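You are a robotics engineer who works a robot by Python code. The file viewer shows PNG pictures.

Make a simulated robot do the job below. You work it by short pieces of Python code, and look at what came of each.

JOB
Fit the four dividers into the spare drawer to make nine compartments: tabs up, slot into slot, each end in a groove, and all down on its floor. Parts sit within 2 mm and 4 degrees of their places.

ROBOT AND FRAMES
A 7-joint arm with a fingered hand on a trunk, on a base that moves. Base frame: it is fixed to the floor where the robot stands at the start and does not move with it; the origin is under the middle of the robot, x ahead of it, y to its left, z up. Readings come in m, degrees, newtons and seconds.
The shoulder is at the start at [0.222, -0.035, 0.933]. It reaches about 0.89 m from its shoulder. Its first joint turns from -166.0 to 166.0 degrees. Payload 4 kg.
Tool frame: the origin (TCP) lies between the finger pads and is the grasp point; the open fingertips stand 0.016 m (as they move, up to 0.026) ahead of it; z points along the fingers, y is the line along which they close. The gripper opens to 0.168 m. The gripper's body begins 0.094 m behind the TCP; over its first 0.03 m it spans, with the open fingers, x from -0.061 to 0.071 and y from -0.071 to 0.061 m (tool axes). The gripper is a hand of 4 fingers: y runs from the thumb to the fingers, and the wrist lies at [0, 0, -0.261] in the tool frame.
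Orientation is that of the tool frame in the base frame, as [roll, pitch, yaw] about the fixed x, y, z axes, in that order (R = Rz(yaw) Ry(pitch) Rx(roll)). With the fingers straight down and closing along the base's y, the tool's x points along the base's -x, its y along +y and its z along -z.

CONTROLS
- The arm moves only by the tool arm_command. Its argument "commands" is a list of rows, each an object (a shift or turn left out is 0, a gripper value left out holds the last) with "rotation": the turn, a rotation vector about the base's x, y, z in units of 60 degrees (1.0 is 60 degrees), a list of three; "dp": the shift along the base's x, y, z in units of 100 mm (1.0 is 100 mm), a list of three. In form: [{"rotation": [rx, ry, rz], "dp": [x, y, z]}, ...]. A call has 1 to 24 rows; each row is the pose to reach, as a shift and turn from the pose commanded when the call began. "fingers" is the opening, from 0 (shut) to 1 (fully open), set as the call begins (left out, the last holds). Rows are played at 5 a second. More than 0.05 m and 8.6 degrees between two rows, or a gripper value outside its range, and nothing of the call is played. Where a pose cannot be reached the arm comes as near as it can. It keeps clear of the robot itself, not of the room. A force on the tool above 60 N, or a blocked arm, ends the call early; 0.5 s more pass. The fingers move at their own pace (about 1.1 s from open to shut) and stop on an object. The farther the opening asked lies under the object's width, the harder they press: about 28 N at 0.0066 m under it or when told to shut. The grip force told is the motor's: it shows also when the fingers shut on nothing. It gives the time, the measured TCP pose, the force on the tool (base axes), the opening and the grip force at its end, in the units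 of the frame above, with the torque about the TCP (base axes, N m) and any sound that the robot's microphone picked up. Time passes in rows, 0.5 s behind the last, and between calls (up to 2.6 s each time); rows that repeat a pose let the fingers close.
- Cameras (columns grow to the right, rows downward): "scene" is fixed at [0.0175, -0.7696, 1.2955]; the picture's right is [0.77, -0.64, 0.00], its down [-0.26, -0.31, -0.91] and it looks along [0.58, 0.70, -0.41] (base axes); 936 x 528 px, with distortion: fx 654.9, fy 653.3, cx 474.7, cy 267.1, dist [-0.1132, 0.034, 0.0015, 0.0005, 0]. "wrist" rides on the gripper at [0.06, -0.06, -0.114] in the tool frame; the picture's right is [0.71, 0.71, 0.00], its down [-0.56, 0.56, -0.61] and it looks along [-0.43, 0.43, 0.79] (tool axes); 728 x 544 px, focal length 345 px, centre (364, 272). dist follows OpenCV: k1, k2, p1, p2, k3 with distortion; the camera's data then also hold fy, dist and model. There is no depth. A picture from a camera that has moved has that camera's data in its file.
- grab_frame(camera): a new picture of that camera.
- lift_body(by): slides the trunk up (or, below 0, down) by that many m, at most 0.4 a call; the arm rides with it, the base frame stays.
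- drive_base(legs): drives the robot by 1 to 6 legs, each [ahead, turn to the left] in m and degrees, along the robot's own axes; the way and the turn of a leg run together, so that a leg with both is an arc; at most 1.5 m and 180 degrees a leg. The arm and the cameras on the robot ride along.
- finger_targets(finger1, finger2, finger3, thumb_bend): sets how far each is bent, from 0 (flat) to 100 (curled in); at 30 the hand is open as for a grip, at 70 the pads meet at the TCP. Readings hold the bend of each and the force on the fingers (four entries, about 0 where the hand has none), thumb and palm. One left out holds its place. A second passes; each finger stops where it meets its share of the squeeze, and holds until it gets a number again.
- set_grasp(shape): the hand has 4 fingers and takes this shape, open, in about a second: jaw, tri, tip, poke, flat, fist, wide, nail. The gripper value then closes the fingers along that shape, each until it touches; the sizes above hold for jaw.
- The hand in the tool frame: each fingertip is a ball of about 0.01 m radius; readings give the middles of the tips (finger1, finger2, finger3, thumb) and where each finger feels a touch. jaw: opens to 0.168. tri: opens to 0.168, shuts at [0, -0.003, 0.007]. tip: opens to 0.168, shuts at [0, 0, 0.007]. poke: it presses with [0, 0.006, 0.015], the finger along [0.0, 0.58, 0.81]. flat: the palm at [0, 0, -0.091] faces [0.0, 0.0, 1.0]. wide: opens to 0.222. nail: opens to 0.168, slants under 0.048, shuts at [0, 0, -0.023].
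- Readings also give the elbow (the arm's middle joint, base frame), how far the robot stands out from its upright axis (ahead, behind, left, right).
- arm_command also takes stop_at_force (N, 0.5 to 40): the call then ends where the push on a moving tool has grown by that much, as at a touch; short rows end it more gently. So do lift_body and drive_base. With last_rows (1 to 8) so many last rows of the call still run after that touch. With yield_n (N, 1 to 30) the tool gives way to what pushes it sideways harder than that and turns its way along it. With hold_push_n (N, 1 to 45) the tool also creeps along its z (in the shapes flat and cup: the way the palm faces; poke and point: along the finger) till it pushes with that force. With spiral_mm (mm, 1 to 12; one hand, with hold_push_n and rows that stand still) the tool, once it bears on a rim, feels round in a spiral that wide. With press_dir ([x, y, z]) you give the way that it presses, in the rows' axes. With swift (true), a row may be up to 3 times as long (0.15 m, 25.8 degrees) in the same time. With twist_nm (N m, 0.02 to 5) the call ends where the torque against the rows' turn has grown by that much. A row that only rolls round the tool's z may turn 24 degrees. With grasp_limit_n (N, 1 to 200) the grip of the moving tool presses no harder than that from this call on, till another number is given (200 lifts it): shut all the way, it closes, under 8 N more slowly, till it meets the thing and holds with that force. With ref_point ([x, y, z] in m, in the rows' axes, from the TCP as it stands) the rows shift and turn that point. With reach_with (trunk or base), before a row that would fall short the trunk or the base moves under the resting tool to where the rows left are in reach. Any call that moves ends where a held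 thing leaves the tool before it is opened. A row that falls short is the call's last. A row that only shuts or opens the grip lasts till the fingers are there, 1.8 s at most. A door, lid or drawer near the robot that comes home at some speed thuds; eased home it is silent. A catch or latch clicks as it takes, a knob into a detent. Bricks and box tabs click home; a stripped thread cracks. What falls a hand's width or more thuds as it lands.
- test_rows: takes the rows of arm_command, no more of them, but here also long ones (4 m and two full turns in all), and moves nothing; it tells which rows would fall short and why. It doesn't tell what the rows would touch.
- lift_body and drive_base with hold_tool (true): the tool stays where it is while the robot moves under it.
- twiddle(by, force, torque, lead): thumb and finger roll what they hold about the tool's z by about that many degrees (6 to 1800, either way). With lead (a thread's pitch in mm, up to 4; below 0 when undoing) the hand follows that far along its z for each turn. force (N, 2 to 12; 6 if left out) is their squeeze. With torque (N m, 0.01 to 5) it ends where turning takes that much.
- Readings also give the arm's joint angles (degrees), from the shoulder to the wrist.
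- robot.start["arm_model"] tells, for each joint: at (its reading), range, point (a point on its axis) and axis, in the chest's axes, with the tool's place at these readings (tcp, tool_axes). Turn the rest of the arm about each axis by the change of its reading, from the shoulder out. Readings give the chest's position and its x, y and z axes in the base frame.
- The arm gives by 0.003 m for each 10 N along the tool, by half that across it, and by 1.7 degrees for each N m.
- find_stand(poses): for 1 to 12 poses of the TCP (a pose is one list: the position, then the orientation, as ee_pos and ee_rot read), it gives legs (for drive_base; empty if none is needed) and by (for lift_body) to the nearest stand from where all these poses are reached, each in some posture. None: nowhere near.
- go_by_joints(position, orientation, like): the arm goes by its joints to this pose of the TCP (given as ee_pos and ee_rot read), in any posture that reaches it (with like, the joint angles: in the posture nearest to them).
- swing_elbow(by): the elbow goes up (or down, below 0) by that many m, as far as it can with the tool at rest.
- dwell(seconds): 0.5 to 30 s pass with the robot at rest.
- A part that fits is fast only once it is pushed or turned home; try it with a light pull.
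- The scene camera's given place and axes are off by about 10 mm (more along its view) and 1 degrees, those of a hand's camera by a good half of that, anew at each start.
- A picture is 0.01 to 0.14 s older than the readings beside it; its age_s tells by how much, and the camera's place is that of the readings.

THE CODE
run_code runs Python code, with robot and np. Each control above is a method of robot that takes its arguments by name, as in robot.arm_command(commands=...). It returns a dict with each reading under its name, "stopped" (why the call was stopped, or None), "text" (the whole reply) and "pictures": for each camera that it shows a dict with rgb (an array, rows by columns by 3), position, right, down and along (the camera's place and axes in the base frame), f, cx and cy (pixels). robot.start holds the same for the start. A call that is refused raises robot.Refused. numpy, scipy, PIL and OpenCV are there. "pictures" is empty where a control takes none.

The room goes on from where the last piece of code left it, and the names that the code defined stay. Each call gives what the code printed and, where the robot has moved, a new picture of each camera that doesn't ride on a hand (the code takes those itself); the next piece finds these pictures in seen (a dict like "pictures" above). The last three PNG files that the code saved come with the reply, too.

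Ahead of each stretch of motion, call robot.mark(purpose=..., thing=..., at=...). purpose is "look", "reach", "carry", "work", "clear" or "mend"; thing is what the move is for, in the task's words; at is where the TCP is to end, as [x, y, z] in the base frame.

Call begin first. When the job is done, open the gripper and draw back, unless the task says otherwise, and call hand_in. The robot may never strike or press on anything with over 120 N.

Request:
begin()

```text
The code runs in /workdir/runs/start0.
time_s: 0.0
ee_pos: [0.2588, 0.2708, 1.0536]
ee_rot: [180.0, 0.1, -180.0]
contact_force: [0.7, 0.0, 0.4]
moment: [-0.01, -0.05, -0.01]
finger_gap: 0.168
finger_force: 0.0
shape: jaw
bend: [30.0, 30.0, 30.0, 30.0]
finger forces: [0.1, 0.1, 0.0, 0.0, 0.0, 0.0]
fingertips: [[0.092, 0.0003, 0.0076], [-0.0001, 0.0931, 0.0075], [-0.092, -0.0001, 0.0068], [0.0, -0.0928, 0.0067]]
joint angles: [12.2, -91.2, -2.7, 92.5, -17.7, 90.2, 6.7]
elbow: [0.2267, -0.0139, 1.2745]
trunk travel left (down, up): [-0.497, 0.093]
robot x, y, heading: [-0.0019, -0.0009, 0.2]
stands out: [0.364, 0.255, 0.375, 0.267]
chest position: [-0.0012, 0.0004, 1.0132]
chest axes: [[1.0, 0.0, 0.0], [0.0, 1.0, -0.0003], [0.0, 0.0003, 1.0]]
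at 0 s; pictures: scene
```

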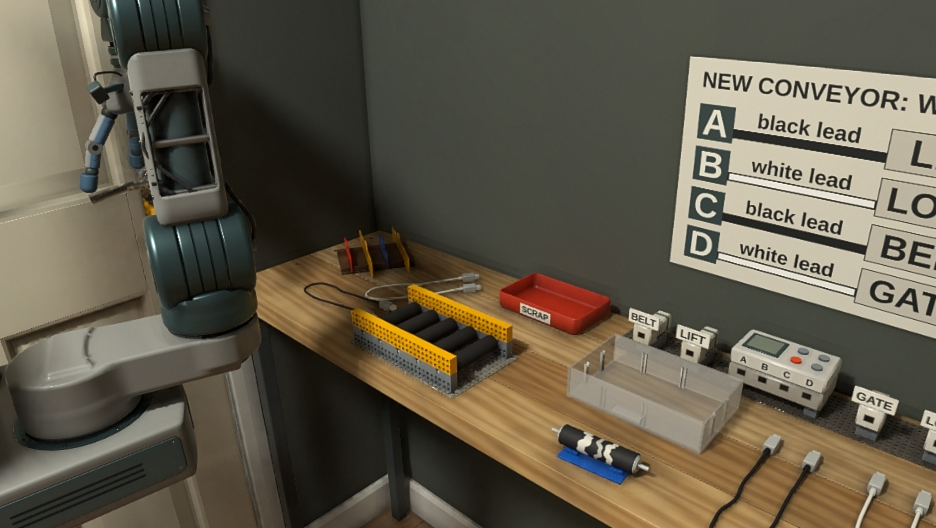

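```python
import numpy as np, cv2, json
from PIL import Image
print(robot.start.keys())
for k,v in robot.start.items():
    if k not in('pictures','text'): print(k, v)
p=robot.start['pictures']
for c in p: print(c,{k:v for k,v in p[c].items() if k!='rgb'})
s=p['scene']['rgb']
def crop(img,x0,y0,x1,y1,sc,name):
    im=Image.fromarray(img[y0:y1,x0:x1]).resize(((x1-x0)*sc,(y1-y0)*sc),Image.LANCZOS); im.save(name)
crop(s,310,200,450,310,8,'a.png')
crop(s,550,310,770,470,5,'b.png')
w=robot.grab_frame(camera='wrist')
print(w.keys())
wp=w['pictures']['wrist']; print({k:v for k,v in wp.items() if k!='rgb'})
Image.fromarray(wp['rgb']).save('c.png')
```

```text
dict_keys(['stopped', 'text', 'time_s', 'ee_pos', 'ee_rot', 'contact_force', 'moment', 'finger_gap', 'finger_force', 'shape', 'bend', 'finger forces', 'fingertips', 'joint angles', 'elbow', 'trunk travel left (down, up)', 'robot x, y, heading', 'stands out', 'chest position', 'chest axes', 'pictures', 'arm_model'])
stopped None
time_s 0.0
ee_pos [0.2588, 0.2708, 1.0536]
ee_rot [180.0, 0.1, -180.0]
contact_force [0.7, 0.0, 0.4]
moment [-0.01, -0.05, -0.01]
finger_gap 0.168
finger_force 0.0
shape jaw
bend [30.0, 30.0, 30.0, 30.0]
finger forces [0.1, 0.1, 0.0, 0.0, 0.0, 0.0]
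fingertips [[0.092, 0.0003, 0.0076], [-0.0001, 0.0931, 0.0075], [-0.092, -0.0001, 0.0068], [0.0, -0.0928, 0.0067]]
joint angles [12.2, -91.2, -2.7, 92.5, -17.7, 90.2, 6.7]
elbow [0.2267, -0.0139, 1.2745]
trunk travel left (down, up) [-0.497, 0.093]
robot x, y, heading [-0.0019, -0.0009, 0.2]
stands out [0.364, 0.255, 0.375, 0.267]
chest position [-0.0012, 0.0004, 1.0132]
chest axes [[1.0, 0.0, 0.0], [0.0, 1.0, -0.0003], [0.0, 0.0003, 1.0]]
arm_model {'at': [12.17, -91.17, -2.69, 92.46, -17.73, 90.22, 6.72], 'range': [[-164.0, 164.0], [-135.0, 135.0], [-84.0, 118.0], [2.0, 147.0], [-84.0, 84.0], [-115.0, 115.0], [-172.0, 172.0]], 'point': [[0.06, -0.0003, -0.1597], [0.2222, -0.0353, -0.0797], [0.2222, -0.0353, 0.0001], [0.2267, -0.0122, 0.2637], [0.2671, 0.1953, 0.3006], [0.2583, 0.2696, 0.3009], [0.2584, 0.2696, 0.2309]], 'axis': [[0.0, 0.0003, -1.0], [0.0, 0.0003, -1.0], [-0.9816, 0.1909, 0.0], [-0.9816, 0.1909, 0.0], [0.0008, 0.0042, -1.0], [-0.9931, -0.1171, -0.0013], [0.0013, 0.0003, -1.0]], 'slides': [False, False, False, False, False, False, False], 'tcp': [0.2586, 0.2697, 0.0401], 'tool_axes': [[-1.0, -0.0001, -0.0013], [-0.0001, 1.0, 0.0003], [0.0013, 0.0003, -1.0]]}
scene {'position': array([ 0.0175, -0.7696,  1.2955]), 'right': array([ 0.7706, -0.6373,  0.    ]), 'down': array([-0.2585, -0.3126, -0.914 ]), 'along': array([ 0.5825,  0.7044, -0.4056]), 'f': 654.9, 'cx': 474.7, 'cy': 267.1, 'fy': 653.3, 'dist': array([-0.1132,  0.034 ,  0.0015,  0.0005,  0.    ]), 'model': 'radial', 'age_s': 0.024}
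wrist {'position': array([0.1965, 0.2107, 1.1664]), 'right': array([-7.079e-01,  7.063e-01,  5.000e-04]), 'down': array([0.5575, 0.5583, 0.6145]), 'along': array([ 0.4338,  0.4352, -0.7889]), 'f': 345.1, 'cx': 364.0, 'cy': 272.0, 'age_s': 0.042}
dict_keys(['stopped', 'text', 'taken', 'pictures'])
{'position': array([0.1965, 0.2107, 1.1664]), 'right': array([-7.079e-01,  7.063e-01,  5.000e-04]), 'down': array([0.5575, 0.5583, 0.6145]), 'along': array([ 0.4338,  0.4352, -0.7889]), 'f': 345.1, 'cx': 364.0, 'cy': 272.0, 'age_s': 0.042}
at 0 s; pictures: a.png, b.png, c.png
```

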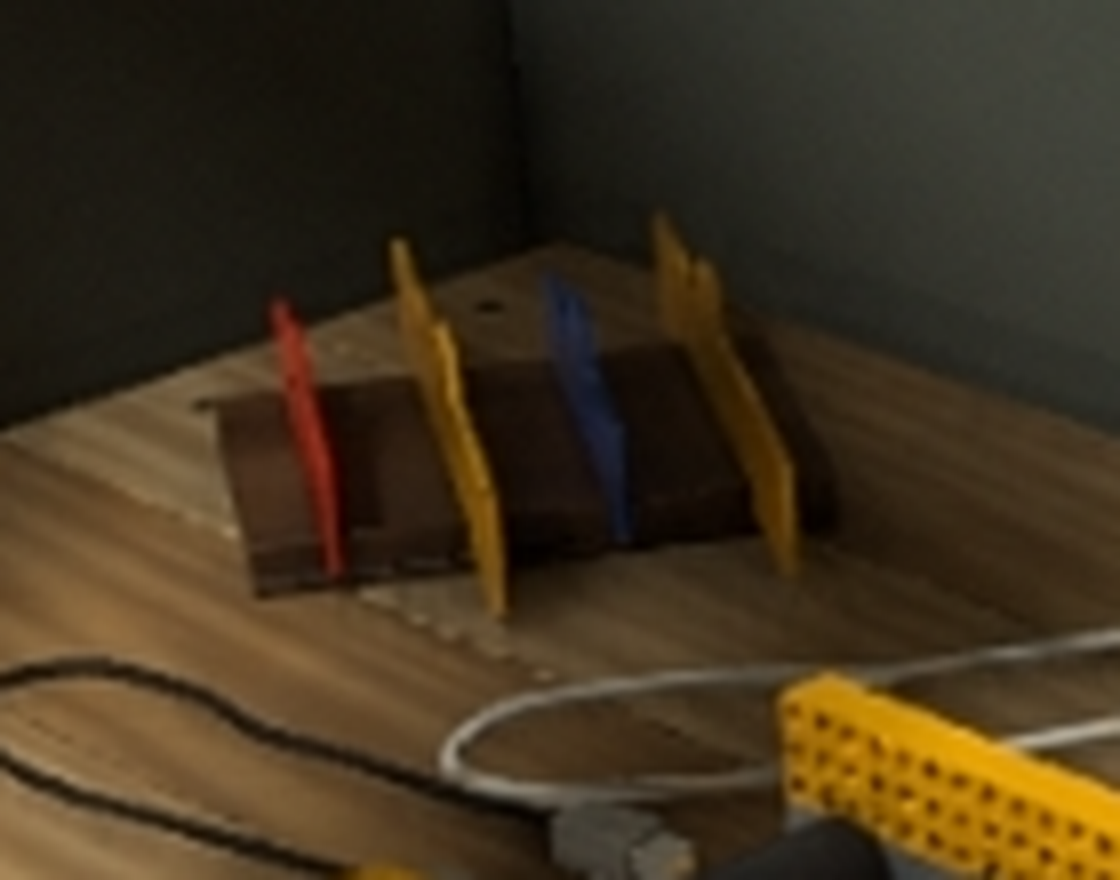

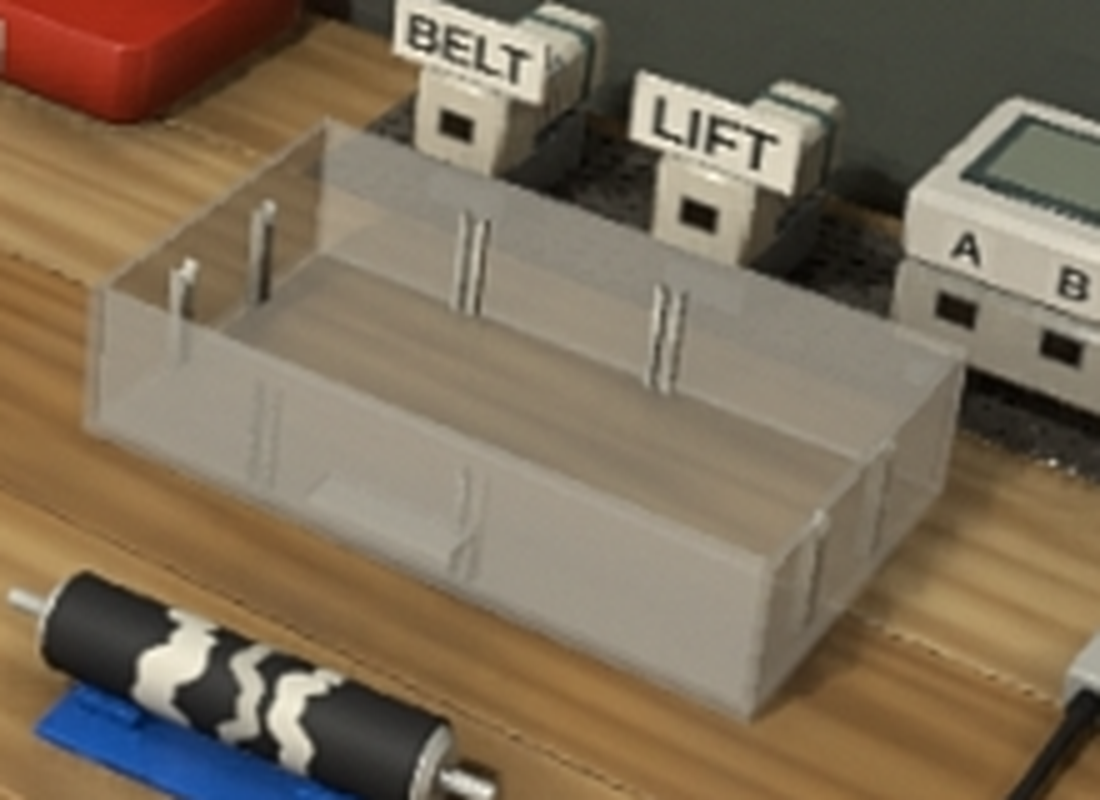

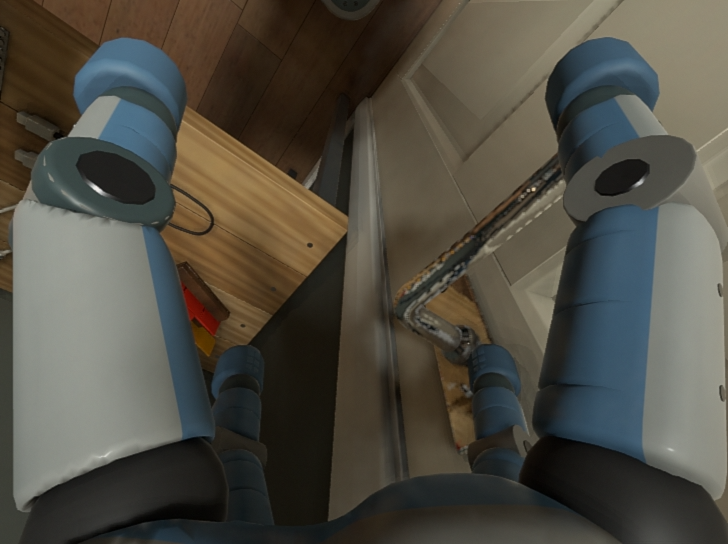

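```python
from scipy.spatial.transform import Rotation as Rot
def KD(c):
    K=np.array([[c['f'],0,c['cx']],[0,c.get('fy',c['f']),c['cy']],[0,0,1.]])
    return K,np.array(c.get('dist',np.zeros(5)),float)
def Rc(c):
    M=np.stack([c['right'],c['down'],c['along']],1); U,_,Vt=np.linalg.svd(M); return U@Vt
def ray(c,u,v):
    K,D=KD(c); n=cv2.undistortPointsIter(np.array([[[u,v]]],float),K,D,None,None,(3,50,1e-9))[0,0]
    d=Rc(c)@np.array([n[0],n[1],1]); return np.array(c['position']),d/np.linalg.norm(d)
def onz(c,u,v,z):
    o,d=ray(c,u,v); return o+d*(z-o[2])/d[2]
def proj(c,P):
    K,D=KD(c); P=np.atleast_2d(P).astype(float); Q=(P-c['position'])@Rc(c)
    return cv2.projectPoints(Q,np.zeros(3),np.zeros(3),K,D)[0][:,0]
def tri(obs):
    A=np.zeros((3,3));b=np.zeros(3)
    for c,u,v in obs:
        o,d=ray(c,u,v); M=np.eye(3)-np.outer(d,d); A+=M;b+=M@o
    P=np.linalg.solve(A,b); return P,[np.round(proj(c,P)[0]-(u,v),1) for c,u,v in obs]
np.set_printoptions(precision=4,suppress=True,linewidth=150)
S0=p['scene'];W0=wp
for z in (0.7,0.75,0.8):
    print(z)
    for n,(u,v) in dict(backcorner=(380,230),left=(256,273),front1=(256,318),front2=(690,527),rackFL=(342,274),rackFR=(414,266),dFL=(568,396),dFR=(700,454),dBR=(738,408),dBL=(614,361)).items():
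        print('  ',n,onz(S0,u,v,z))
    for n,(u,v) in dict(corner=(348,217),front=(186,108),left=(255,340),cable=(214,222),rack=(230,315),rack2=(188,262)).items():
        print('  W',n,onz(W0,u,v,z))
crop(W0['rgb'],150,170,360,380,5,'a.png')
crop(s,250,200,530,410,4,'b.png')
```

```text
0.7
   backcorner [0.8352 0.6026 0.7   ]
   left [0.4772 0.5503 0.7   ]
   front1 [0.3931 0.3469 0.7   ]
   front2 [ 0.581  -0.4935  0.7   ]
   rackFL [0.6239 0.4219 0.7   ]
   rackFR [0.7712 0.3564 0.7   ]
   dFL [ 0.6685 -0.2105  0.7   ]
   dFR [ 0.7063 -0.4248  0.7   ]
   dBR [ 0.844  -0.4029  0.7   ]
   dBL [ 0.8038 -0.1908  0.7   ]
  W corner [0.3951 0.3756 0.7   ]
  W front [0.4268 0.1268 0.7   ]
  W left [0.7322 0.4356 0.7   ]
  W cable [0.5474 0.2358 0.7   ]
  W rack [0.7058 0.3616 0.7   ]
  W rack2 [0.6465 0.2447 0.7   ]
0.75
   backcorner [0.7666 0.4874 0.75  ]
   left [0.4386 0.4394 0.75  ]
   front1 [0.3616 0.2531 0.75  ]
   front2 [ 0.5337 -0.5167  0.75  ]
   rackFL [0.573  0.3218 0.75  ]
   rackFR [0.7079 0.2619 0.75  ]
   dFL [ 0.6138 -0.2575  0.75  ]
   dFR [ 0.6485 -0.4538  0.75  ]
   dBR [ 0.7746 -0.4337  0.75  ]
   dBL [ 0.7378 -0.2394  0.75  ]
  W corner [0.3739 0.3579 0.75  ]
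  W front [0.4021 0.1358 0.75  ]
  W left [0.6747 0.4115 0.75  ]
  W cable [0.5098 0.2331 0.75  ]
  W rack [0.6512 0.3454 0.75  ]
  W rack2 [0.5983 0.2411 0.75  ]
0.8
   backcorner [0.6979 0.3722 0.8   ]
   left [0.4    0.3286 0.8   ]
   front1 [0.3301 0.1594 0.8   ]
   front2 [ 0.4864 -0.5399  0.8   ]
   rackFL [0.5221 0.2218 0.8   ]
   rackFR [0.6447 0.1673 0.8   ]
   dFL [ 0.5592 -0.3044  0.8   ]
   dFR [ 0.5906 -0.4827  0.8   ]
   dBR [ 0.7052 -0.4645  0.8   ]
   dBL [ 0.6718 -0.288   0.8   ]
  W corner [0.3526 0.3402 0.8   ]
  W front [0.3775 0.1448 0.8   ]
  W left [0.6173 0.3874 0.8   ]
  W cable [0.4722 0.2305 0.8   ]
  W rack [0.5966 0.3292 0.8   ]
  W rack2 [0.55   0.2374 0.8   ]
at 0 s; pictures: a.png, b.png
```

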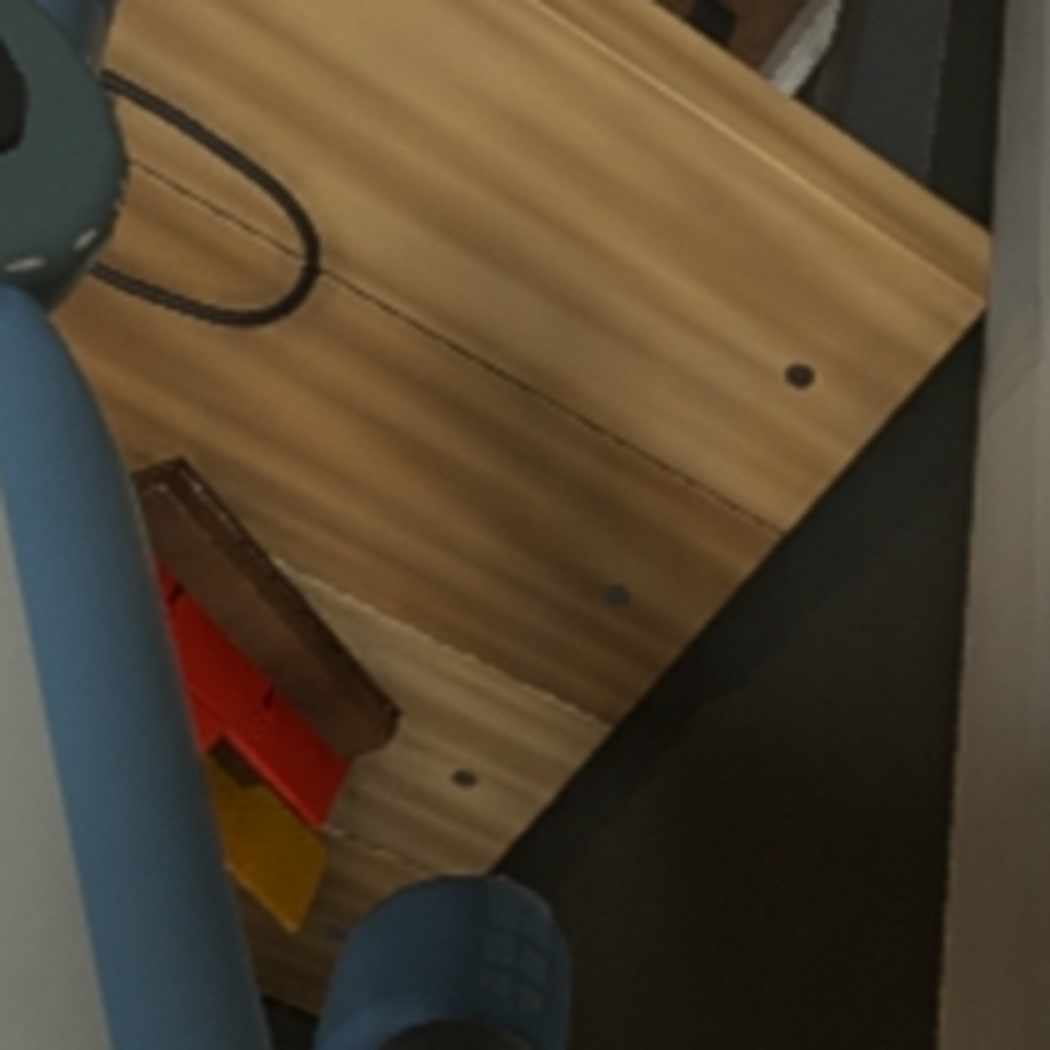

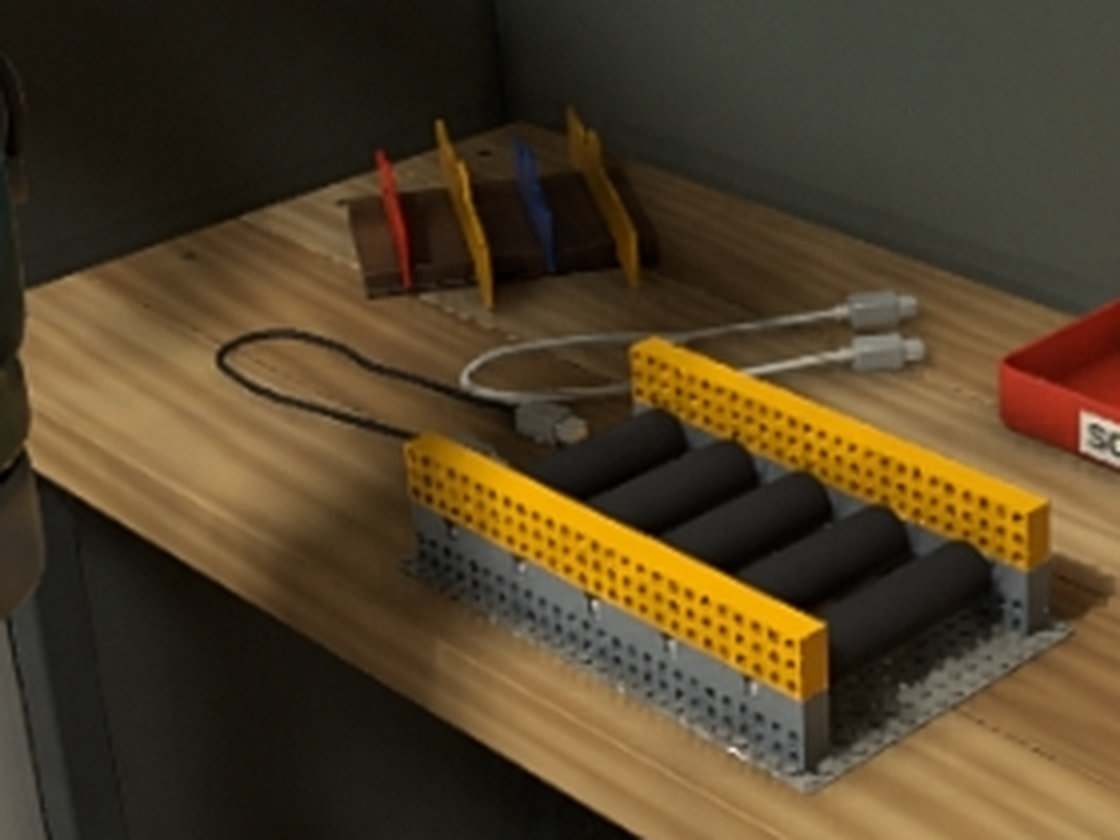

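```python
for a,b in [((297.3,263.8),(273.2,289.2)),((371.2,238.3),(217,356.5)),((335.2,250.5),(242.6,325.6)),((345,237.5),(214.6,334.6)),((341.7,274),(186,262))]:
    print(tri([(S0,a[0]-.5,a[1]-.5),(W0,b[0]-.5,b[1]-.5)]))
print(robot.start['text'])
print([m for m in dir(robot) if not m.startswith('_')])
```

```text
(array([0.4968, 0.3423, 0.7974]), [array([ 3.7, -4.4]), array([ 4.9, -6.5])])
(array([0.6731, 0.3596, 0.8029]), [array([ 2.4, -4.8]), array([ 3.9, -6.5])])
(array([0.5836, 0.3501, 0.8014]), [array([ 3.1, -4.9]), array([ 4.5, -6.8])])
(array([0.5906, 0.3195, 0.8358]), [array([ 2.5, -4.4]), array([ 4.2, -6.4])])
(array([0.5345, 0.2342, 0.8025]), [array([ 3.3, -4.6]), array([ 5.3, -6.6])])
time_s: 0.0
ee_pos: [0.2588, 0.2708, 1.0536]
ee_rot: [180.0, 0.1, -180.0]
contact_force: [0.7, 0.0, 0.4]
moment: [-0.01, -0.05, -0.01]
finger_gap: 0.168
finger_force: 0.0
shape: jaw
bend: [30.0, 30.0, 30.0, 30.0]
finger forces: [0.1, 0.1, 0.0, 0.0, 0.0, 0.0]
fingertips: [[0.092, 0.0003, 0.0076], [-0.0001, 0.0931, 0.0075], [-0.092, -0.0001, 0.0068], [0.0, -0.0928, 0.0067]]
joint angles: [12.2, -91.2, -2.7, 92.5, -17.7, 90.2, 6.7]
elbow: [0.2267, -0.0139, 1.2745]
trunk travel left (down, up): [-0.497, 0.093]
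robot x, y, heading: [-0.0019, -0.0009, 0.2]
stands out: [0.364, 0.255, 0.375, 0.267]
chest position: [-0.0012, 0.0004, 1.0132]
chest axes: [[1.0, 0.0, 0.0], [0.0, 1.0, -0.0003], [0.0, 0.0003, 1.0]]
['Refused', 'start']
at 0 s; pictures: none, as the robot has not moved
```

```python
import pickle, os
def Rdown(yaw): return Rot.from_euler('xyz',[180,0,yaw],degrees=True)
CMD={'p':np.array(robot.start['ee_pos'],float),'R':Rot.from_euler('xyz',robot.start['ee_rot'],degrees=True)}
LAST={'r':robot.start}
def rows_for(poses):
    return [{'dp':[float(x) for x in (np.array(P)-CMD['p'])*10],'rotation':[float(x) for x in (R*CMD['R'].inv()).as_rotvec(degrees=True)/60]} for P,R in poses]
def tr(poses):
    r=robot.test_rows(commands=rows_for(poses)); return r['text']
print(tr([((0.47,0.18,1.01),Rdown(198)),((0.56,0.21,0.97),Rdown(230)),((0.59,0.26,0.86),Rdown(246))]))
print(tr([((0.47,0.18,1.01),Rdown(198)),((0.66,0.24,0.86),Rdown(246)),((0.63,0.0,0.98),Rdown(190)),((0.63,-0.385,0.95),Rdown(100)),((0.65,-0.385,0.84),Rdown(100))]))
print(tr([((0.47,0.18,1.01),Rdown(198)),((0.66,0.24,0.86),Rdown(246)),((0.63,0.0,0.98),Rdown(260)),((0.63,-0.385,0.95),Rdown(280)),((0.65,-0.385,0.84),Rdown(280))]))
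print(tr([((0.47,0.18,1.01),Rdown(198)),((0.66,0.24,0.86),Rdown(246)),((0.63,0.0,0.98),Rdown(220)),((0.63,-0.385,0.95),Rdown(190)),((0.65,-0.42,0.84),Rdown(190))]))
```

```text
every row is in reach
fingertips at the last pose, as now bent (base frame): [[0.552, 0.174, 0.852], [0.505, 0.297, 0.852], [0.628, 0.344, 0.852], [0.675, 0.221, 0.852]]
would fall short: row 4 (row 4: the arm can't take that pose from this posture; short by 0.011 m and 2.0 degrees; another posture of the arm reaches the last pose; with reach_with the robot looks for a place from which the rows are in reach)
fingertips at the last pose, as now bent (base frame): [[0.634, -0.294, 0.832], [0.741, -0.37, 0.832], [0.666, -0.477, 0.832], [0.558, -0.402, 0.832]]
would fall short: row 4, 5 (row 4: joint 7 at its end (1 is at the shoulder); short by 0.097 m and 6.0 degrees; another posture of the arm reaches the last pose; with reach_with the robot looks for a place from which the rows are in reach)
fingertips at the last pose, as now bent (base frame): [[0.666, -0.477, 0.832], [0.558, -0.402, 0.832], [0.634, -0.294, 0.832], [0.741, -0.37, 0.832]]
would fall short: row 4, 5 (row 4: the arm can't take that pose from this posture; short by 0.01 m and 1.0 degrees; no clear posture reaches the last pose from here; it does with the base 0.1 m ahead and 0.0 to the left; it does with the tool turned by [-15.0, -3.0, 0.0] degrees about the base axes; with reach_with the robot looks for a place from which the rows are in reach)
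fingertips at the last pose, as now bent (base frame): [[0.558, -0.437, 0.832], [0.634, -0.329, 0.832], [0.741, -0.405, 0.832], [0.666, -0.512, 0.832]]
at 0 s; pictures: scene
```

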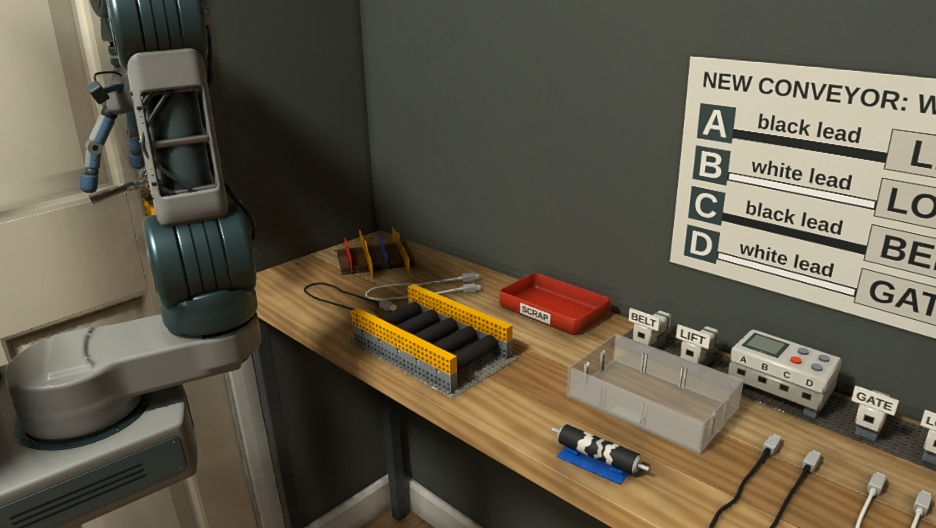

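```python
poses=[[0.69,0.25,0.86,180,0,246],[0.69,0.25,0.96,180,0,246],[0.67,-0.45,0.97,180,0,190],[0.67,-0.45,0.84,180,0,190],[0.68,-0.40,0.97,180,0,100]]
r=robot.find_stand(poses=poses); print(r['text'])
im=S0['rgb'].copy()
im=cv2.resize(im,None,fx=2,fy=2,interpolation=cv2.INTER_CUBIC)
def draw(im,c,P,col,sc=1,off=(0,0),closed=False):
    q=(proj(c,P)+0.5-np.array(off))*sc-0.5
    cv2.polylines(im,[np.round(q*16).astype(np.int32)],closed,col,1,cv2.LINE_AA,4)
th=np.linspace(0,2*np.pi,40)
for z in (0.85,0.88,0.93):
    draw(im,S0,np.c_[0.221+0.06*np.cos(th),-0.035+0.06*np.sin(th),z+0*th],(255,0,0),2)
for z in (0.80,0.85):
    draw(im,S0,np.c_[0.06+0.07*np.cos(th),0.07*np.sin(th),z+0*th],(0,255,0),2)
Image.fromarray(im[:,:1000]).save('a.png')
```

```text
legs: [[0.0, -26.6], [0.1677, 0.0], [0.0, 26.6]]
by: 0.0
at 0 s; pictures: scene, a.png
```

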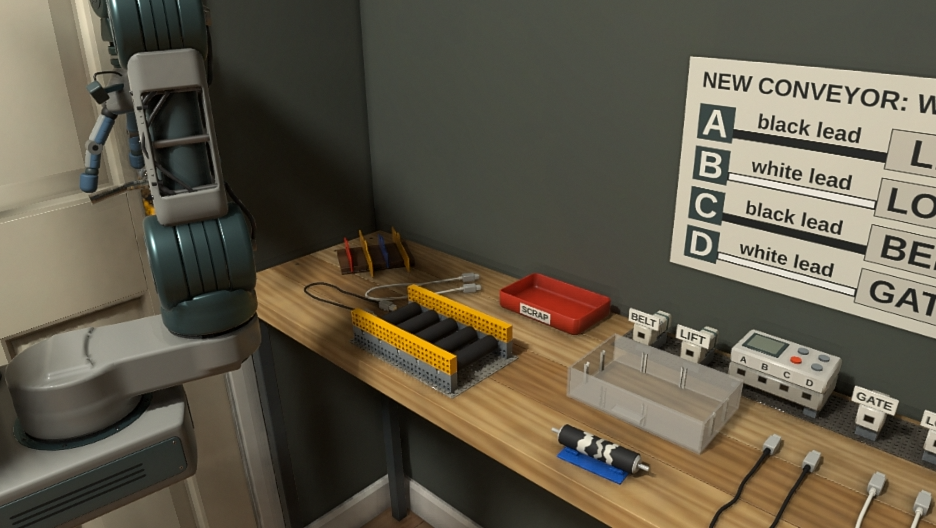

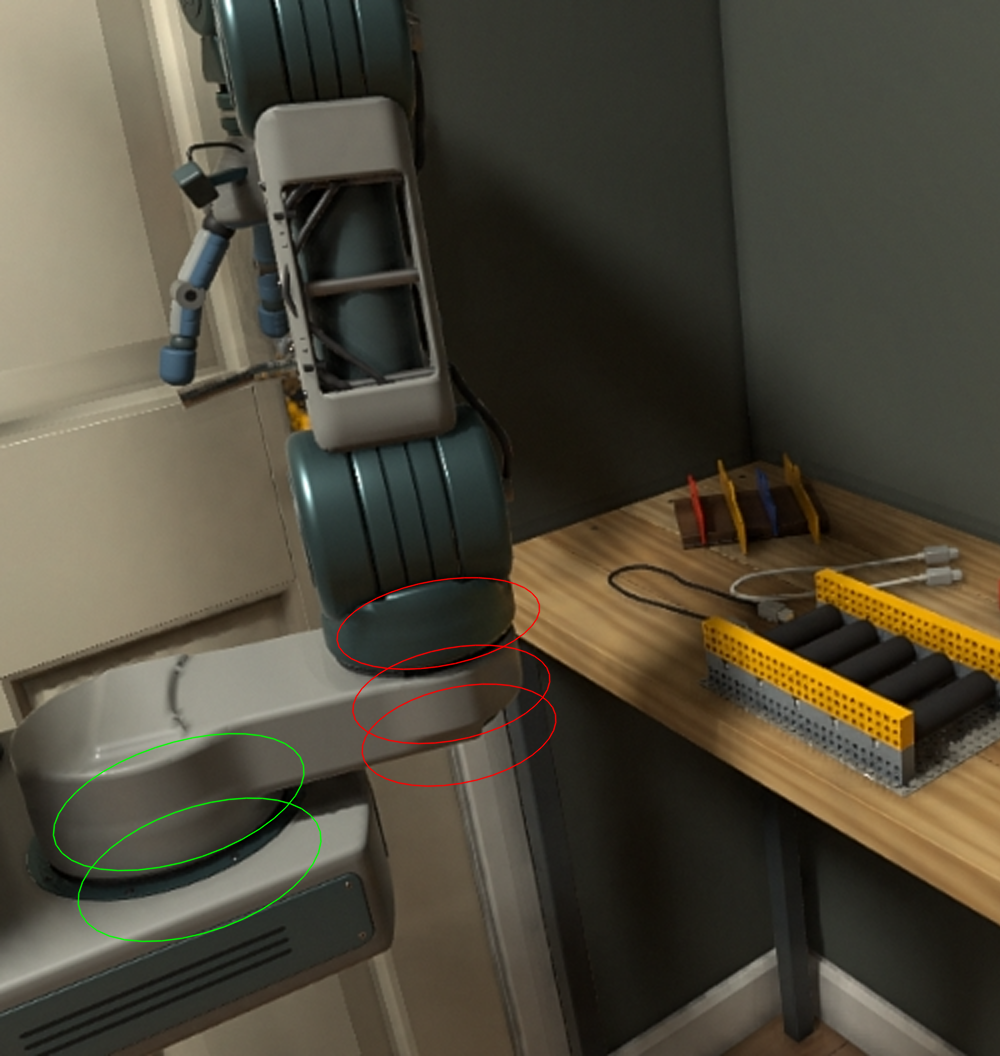

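```python
crop(s,60,130,200,250,7,'a.png')
crop(W0['rgb'],330,60,600,480,2,'b.png')
print(tri([(S0,143,184),(W0,403,310)]))
for uv in [(370,100),(345,95),(440,0),(300,185)]: print(uv,onz(W0,*uv,0.0))
for uv in [(403,310),(560,170),(465,345)]:
    print(uv,[onz(W0,*uv,z) for z in (1.04,1.0,0.96)])
print(proj(S0,[[0.167,0.271,1.046],[0.259,0.364,1.046],[0.259,0.178,1.046],[0.1965,0.2107,1.1664]]))
```

```text
(array([0.2549, 0.322 , 1.0176]), [array([12.2, -9. ]), array([ 28.2, -32.1])])
(370, 100) [0.3495 0.391  0.    ]
(345, 95) [0.3939 0.3269 0.    ]
(440, 0) [0.0485 0.3488 0.    ]
(300, 185) [0.7211 0.4127 0.    ]
(403, 310) [array([0.2693, 0.3117, 1.04  ]), array([0.2923, 0.3437, 1.    ]), array([0.3153, 0.3757, 0.96  ])]
(560, 170) [array([0.1792, 0.2982, 1.04  ]), array([0.1737, 0.3258, 1.    ]), array([0.1682, 0.3535, 0.96  ])]
(465, 345) [array([0.2626, 0.3565, 1.04  ]), array([0.2835, 0.4027, 1.    ]), array([0.3044, 0.4488, 0.96  ])]
[[100.3922 174.8528]
 [147.9328 152.6576]
 [181.4995 175.8878]
 [114.2522  94.0784]]
at 0 s; pictures: a.png, b.png
```

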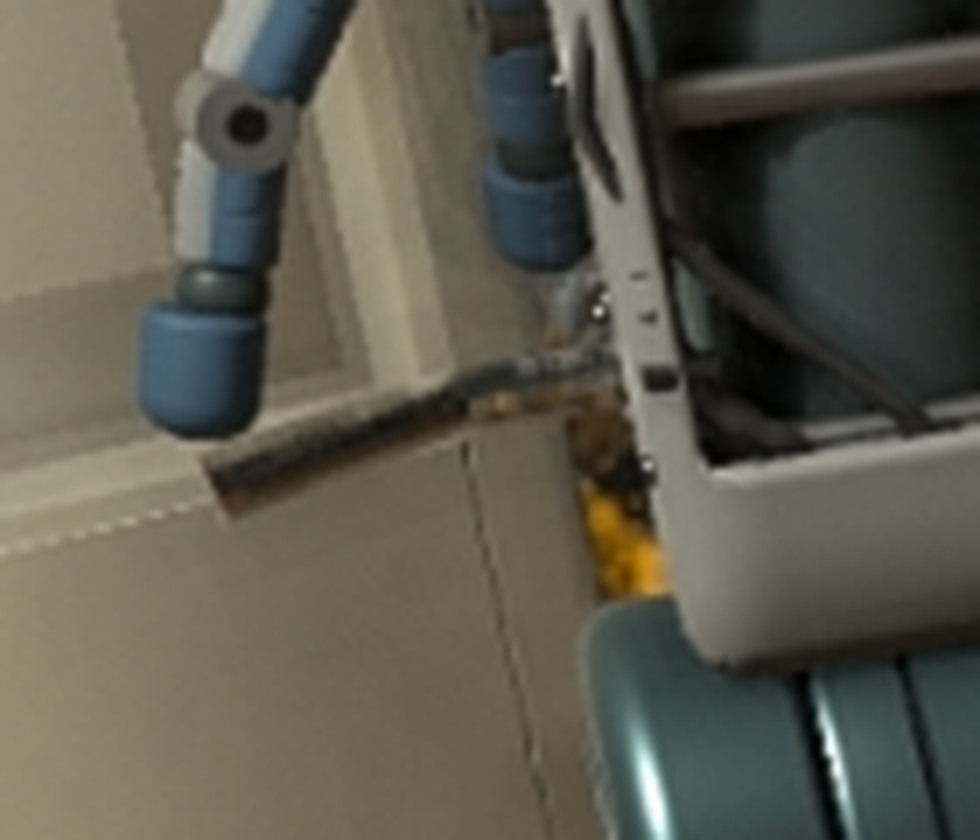

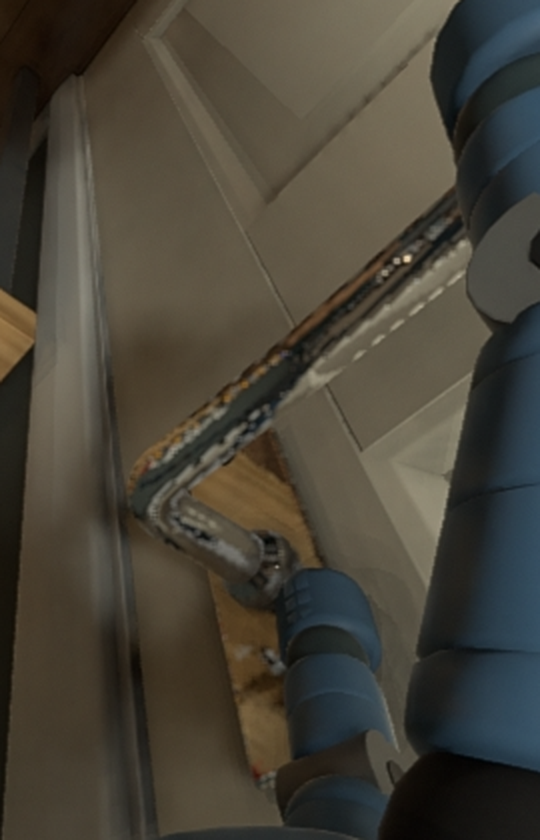

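```python
PICS=[]
def brief(r,keys=('stopped','time_s','ee_pos','ee_rot','contact_force','moment','finger_gap','finger_force','bend','finger forces','joint angles','chest position')):
    print({k:r.get(k) for k in keys if k in r})
def snap(tag,save=None):
    w=robot.grab_frame(camera='wrist'); c=dict(w['pictures']['wrist']); r=LAST['r']
    c['tag']=tag; c['ee_pos']=np.array(r['ee_pos']); c['ee_rot']=np.array(r['ee_rot']); c['tips']=np.array(r['fingertips']); c['cmd']=(CMD['p'].copy(),CMD['R'])
    PICS.append(c); Image.fromarray(c['rgb']).save(f'w{len(PICS)-1}.bmp')
    if save: Image.fromarray(c['rgb']).resize((1456,1088),Image.LANCZOS).save(save)
    print('pic',len(PICS)-1,tag); return c
def sync(r):
    CMD['p']=np.array(r['ee_pos'],float); CMD['R']=Rot.from_euler('xyz',r['ee_rot'],degrees=True)
snap('start')
robot.mark(purpose='reach',thing='long divider in the rack',at=[0.50,0.03,1.10])
r=robot.lift_body(by=0.05); brief(r)
r=robot.drive_base(legs=[[0.14,-35]]); print(r['text']); LAST['r']=r; sync(r)
snap('after drive','a.png')
```

```text
pic 0 start
{'stopped': None, 'time_s': 1.2, 'ee_pos': [0.2583, 0.2699, 1.1029], 'ee_rot': [180.0, 0.1, -180.0], 'contact_force': [-0.2, 0.0, 0.1], 'moment': [0.0, -0.01, 0.01], 'finger_gap': 0.168, 'finger_force': 0.1, 'bend': [30.0, 30.0, 30.0, 30.0], 'finger forces': [0.1, 0.1, 0.1, 0.1, 0.0, 0.0], 'joint angles': [11.0, -89.9, -3.4, 93.2, -17.9, 90.2, 6.8], 'chest position': [0.0014, 0.0016, 1.0632]}
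time_s: 3.5
ee_pos: [0.5009, 0.0337, 1.1019]
ee_rot: [-179.9, 0.1, 145.3]
contact_force: [0.4, -0.8, -0.2]
moment: [0.02, 0.01, 0.0]
finger_gap: 0.168
finger_force: 0.0
shape: jaw
bend: [30.0, 30.0, 30.0, 30.0]
finger forces: [0.1, 0.0, 0.0, 0.0, 0.0, 0.0]
fingertips: [[0.092, 0.0003, 0.0076], [-0.0001, 0.0931, 0.0075], [-0.092, -0.0001, 0.0068], [0.0, -0.0928, 0.0067]]
joint angles: [10.7, -89.8, -3.5, 93.3, -17.6, 90.3, 6.7]
elbow: [0.3112, -0.1816, 1.3288]
trunk travel left (down, up): [-0.547, 0.043]
robot x, y, heading: [0.1334, -0.0404, -34.8]
stands out: [0.364, 0.263, 0.375, 0.267]
chest position: [0.1355, -0.042, 1.0624]
chest axes: [[0.8225, -0.5688, -0.0003], [0.5688, 0.8225, 0.0], [0.0003, -0.0002, 1.0]]
pic 1 after drive
at 3 s; pictures: scene, a.png
```

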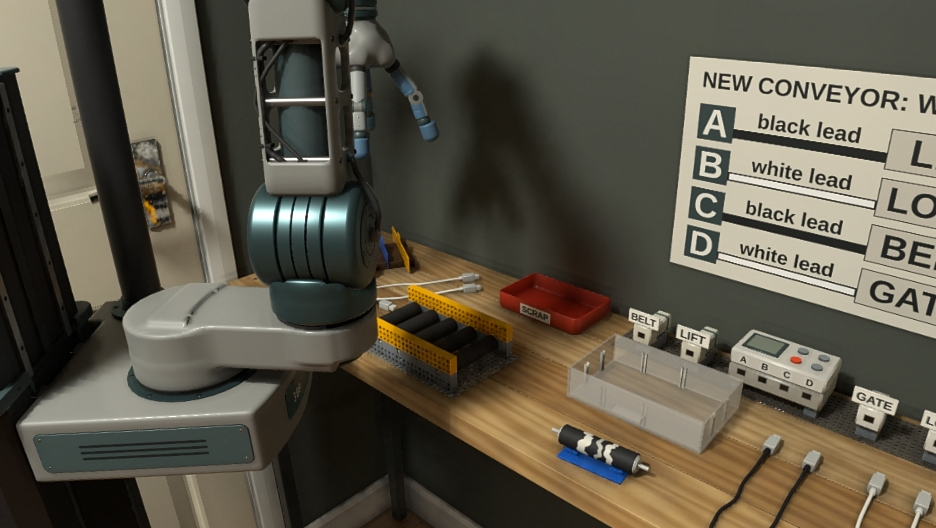

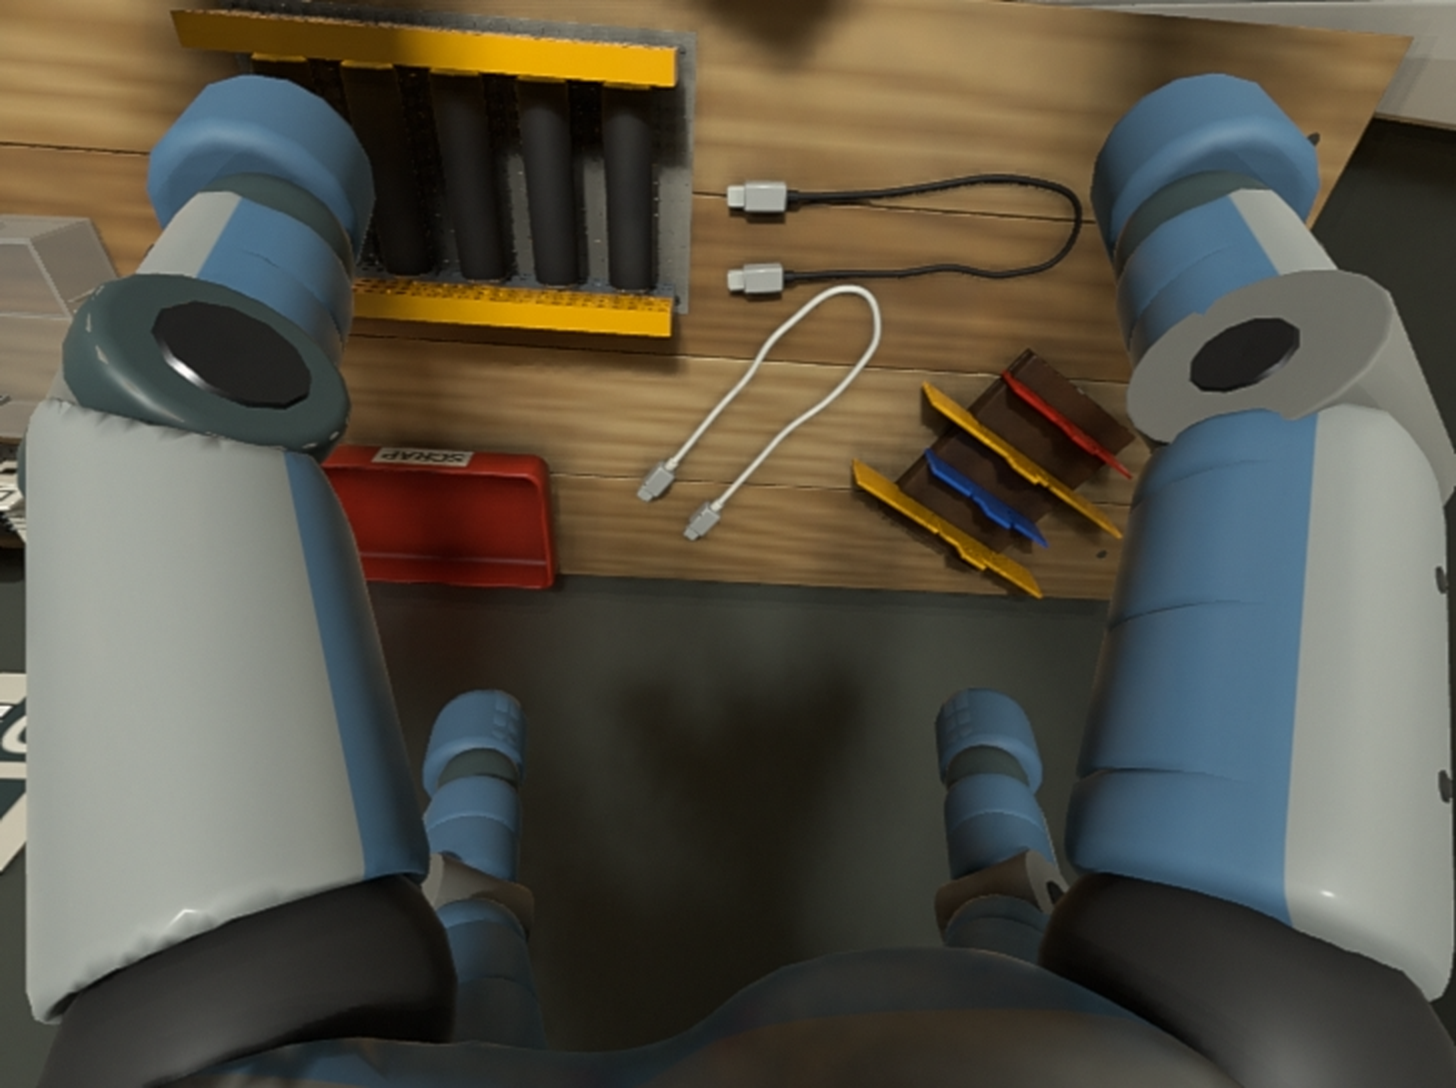

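```python
c1=PICS[1]; c0=PICS[0]
print(tri([(c0,186-.5,262-.5),(c1,1028/2-.5,349/2-.5)]))
print(tri([(c0,348-.5,230-.5),(c1,1412/2-.5,37/2-.5)]))
print(tri([(c0,217-.5,356.5-.5),(c1,1101/2-.5,553/2-.5)]))
print(tri([(c0,214.6-.5,334.6-.5),(c1,1131/2-.5,478/2-.5)]))
print(tri([(c0,208.6-.5,356-.5),(c1,1123/2-.5,538/2-.5)]))
for n,(u,v) in dict(back1=(560,575),back2=(1105,600),corner=(1412,37),left=(1310,230),front=(930,0)).items(): print(n,onz(c1,u/2-.5,v/2-.5,0.8))
for n,(u,v) in dict(y1a=(923,385),y1b=(1123,538),y2a=(852,461),y2b=(1042,598),ra=(1004,374),rb=(1131,478),ba=(926,450),bb=(1047,547)).items(): print(n,onz(c1,u/2-.5,v/2-.5,0.84))
crop(c1['rgb'],410,160,580,310,8,'a.png')
for c in PICS:
    R=Rot.from_euler('xyz',c['ee_rot'],degrees=True).as_matrix()
    print(R.T@(c['position']-c['ee_pos']), R.T@c['right'],R.T@c['down'],R.T@c['along'])
```

```text
(array([0.5487, 0.2332, 0.801 ]), [array([-0.3, -1.4]), array([0.9, 1.2])])
(array([0.3673, 0.3526, 0.7937]), [array([-0.2, -1.4]), array([1.1, 1.3])])
(array([0.6927, 0.3626, 0.7998]), [array([-0.2, -1.6]), array([1.2, 1.4])])
(array([0.6085, 0.3219, 0.8326]), [array([-0.1, -1.1]), array([0.8, 1. ])])
(array([0.6522, 0.3389, 0.8367]), [array([-0.1, -0.9]), array([0.6, 0.7])])
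back1 [ 0.7881 -0.0502  0.8   ]
back2 [0.735  0.3872 0.8   ]
corner [0.3673 0.3457 0.8   ]
left [0.4542 0.3574 0.8   ]
front [0.3958 0.1107 0.8   ]
y1a [0.5666 0.1606 0.84  ]
y1b [0.6491 0.3346 0.84  ]
y2a [0.6237 0.1346 0.84  ]
y2b [0.7108 0.3052 0.84  ]
ra [0.5517 0.2043 0.84  ]
rb [0.6036 0.3142 0.84  ]
ba [0.6077 0.1777 0.84  ]
bb [0.6658 0.287  0.84  ]
[ 0.0621 -0.0601 -0.1129] [ 0.7079  0.7063 -0.0017] [-0.5586  0.5583 -0.6135] [-0.4324  0.4352  0.7897]
[ 0.0611 -0.0616 -0.1141] [ 0.7077  0.7066 -0.0015] [-0.558   0.5576 -0.6146] [-0.4334  0.4357  0.7888]
at 3 s; pictures: a.png
```

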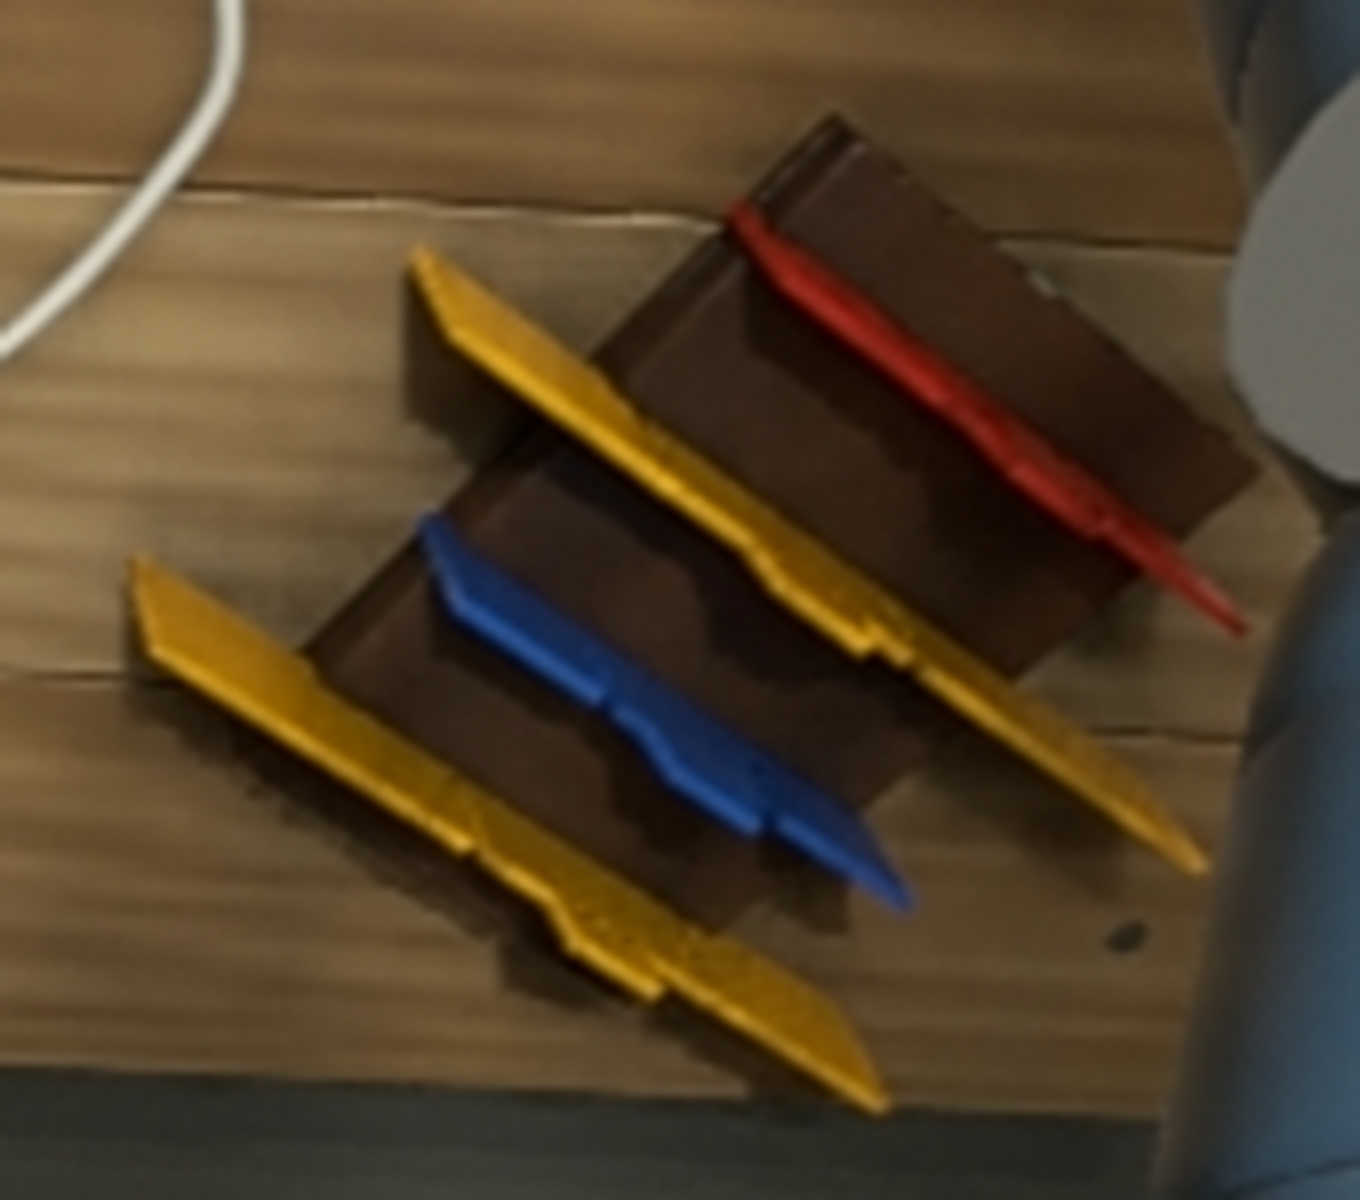

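```python
from scipy.interpolate import CubicSpline, PchipInterpolator
def cur_yaw():
    return CMD['R'].as_euler('xyz',degrees=True)[2]
def near(a,ref): return ref+(a-ref+180)%360-180
def path(wps,vmax=0.04,amax=8.2,nmin=3):
    """wps: list of (pos, dyaw from now [deg]); smooth rows through them, eased at both ends"""
    P=np.array([list(CMD['p'])+[0.]]+[list(w[0])+[w[1]] for w in wps],float)
    cost=lambda D: np.maximum(np.linalg.norm(D[:,:3],axis=1)/vmax,np.abs(D[:,3])/amax)
    t=np.r_[0,np.cumsum(np.maximum(cost(np.diff(P,axis=0)),1e-6))]
    f=PchipInterpolator(t,P,axis=0) if len(P)>2 else (lambda x: P[0]+np.outer(x/t[-1],P[1]-P[0]))
    Q=f(np.linspace(0,t[-1],600)); s=np.r_[0,np.cumsum(cost(np.diff(Q,axis=0)))]
    n=max(nmin,int(np.ceil(s[-1]))+2)
    v=np.minimum(1,np.minimum(np.arange(1,n+1),np.arange(n,0,-1))/2.5)
    while s[-1]/v.sum()>1:
        n+=1; v=np.minimum(1,np.minimum(np.arange(1,n+1),np.arange(n,0,-1))/2.5)
    u=np.cumsum(v)/v.sum()*s[-1]
    return np.stack([np.interp(u,s,Q[:,k]) for k in range(4)],1)
def poses_of(Q,Rend=None):
    R0=CMD['R']; out=[]
    Rl=Rot.from_euler('z',Q[-1,3],degrees=True)*R0
    fix=(Rend*Rl.inv()).as_rotvec() if Rend is not None else np.zeros(3)
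    for i,q in enumerate(Q):
        out.append((q[:3],Rot.from_rotvec(fix*(i+1)/len(Q))*Rot.from_euler('z',q[3],degrees=True)*R0))
    return out
def play(poses,quiet=False,**kw):
    k=int(np.ceil(len(poses)/24)); 
    for part in np.array_split(np.arange(len(poses)),k):
        ps=[poses[i] for i in part]
        r=robot.arm_command(commands=rows_for(ps),**kw); LAST['r']=r
        if r['stopped']:
            print('STOP',r['stopped']); sync(r); break
        CMD['p']=np.array(ps[-1][0],float); CMD['R']=ps[-1][1]
        kw.pop('fingers',None)
    if not quiet: brief(r)
    extra=[l for l in r['text'].split('\n') if l.split(':')[0] not in robot.start]
    if extra: print('EXTRA',extra)
    return r
def go(p,yaw,via=(),turn=None,vmax=0.04,nmin=3,R=None,**kw):
    y0=cur_yaw(); d=near(yaw,y0)-y0 if turn is None else near(yaw-y0,turn)
    Q=path([(v[0],v[1]*d) for v in via]+[(p,d)],vmax=vmax,nmin=nmin)
    return play(poses_of(Q,Rdown(yaw) if R is None else R),**kw)
robot.mark(purpose='reach',thing='blue short divider',at=[0.64,0.24,0.85])
r=robot.set_grasp(shape='tip'); LAST['r']=r; print(r['fingertips'],r['bend'],r['finger_gap'])
r=go((0.575,0.16,1.01),198)
c=snap('W1','a.png')
```

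```text
[[0.121, -0.0002, -0.0096], [-0.0001, 0.0931, 0.0075], [-0.1205, 0.0003, -0.0101], [0.0, -0.0928, 0.0067]] [8.0, 30.0, 8.0, 30.0] 0.168
{'stopped': None, 'time_s': 6.7, 'ee_pos': [0.575, 0.1616, 1.0134], 'ee_rot': [-180.0, -0.1, -162.2], 'contact_force': [1.3, 0.3, 0.5], 'moment': [-0.03, 0.0, 0.02], 'finger_gap': 0.168, 'finger_force': 0.0, 'bend': [4.0, 30.0, 4.0, 30.0], 'finger forces': [0.0, 0.0, 0.0, 0.1, 0.0, 0.1], 'joint angles': [12.9, -93.5, 37.0, 53.1, -42.6, 90.0, -19.2], 'chest position': [0.1338, -0.0403, 1.0487]}
EXTRA ["joints allow a turn about the tool's z of: [300.0, -190.0]"]
pic 2 W1
at 7 s; pictures: scene, a.png
```

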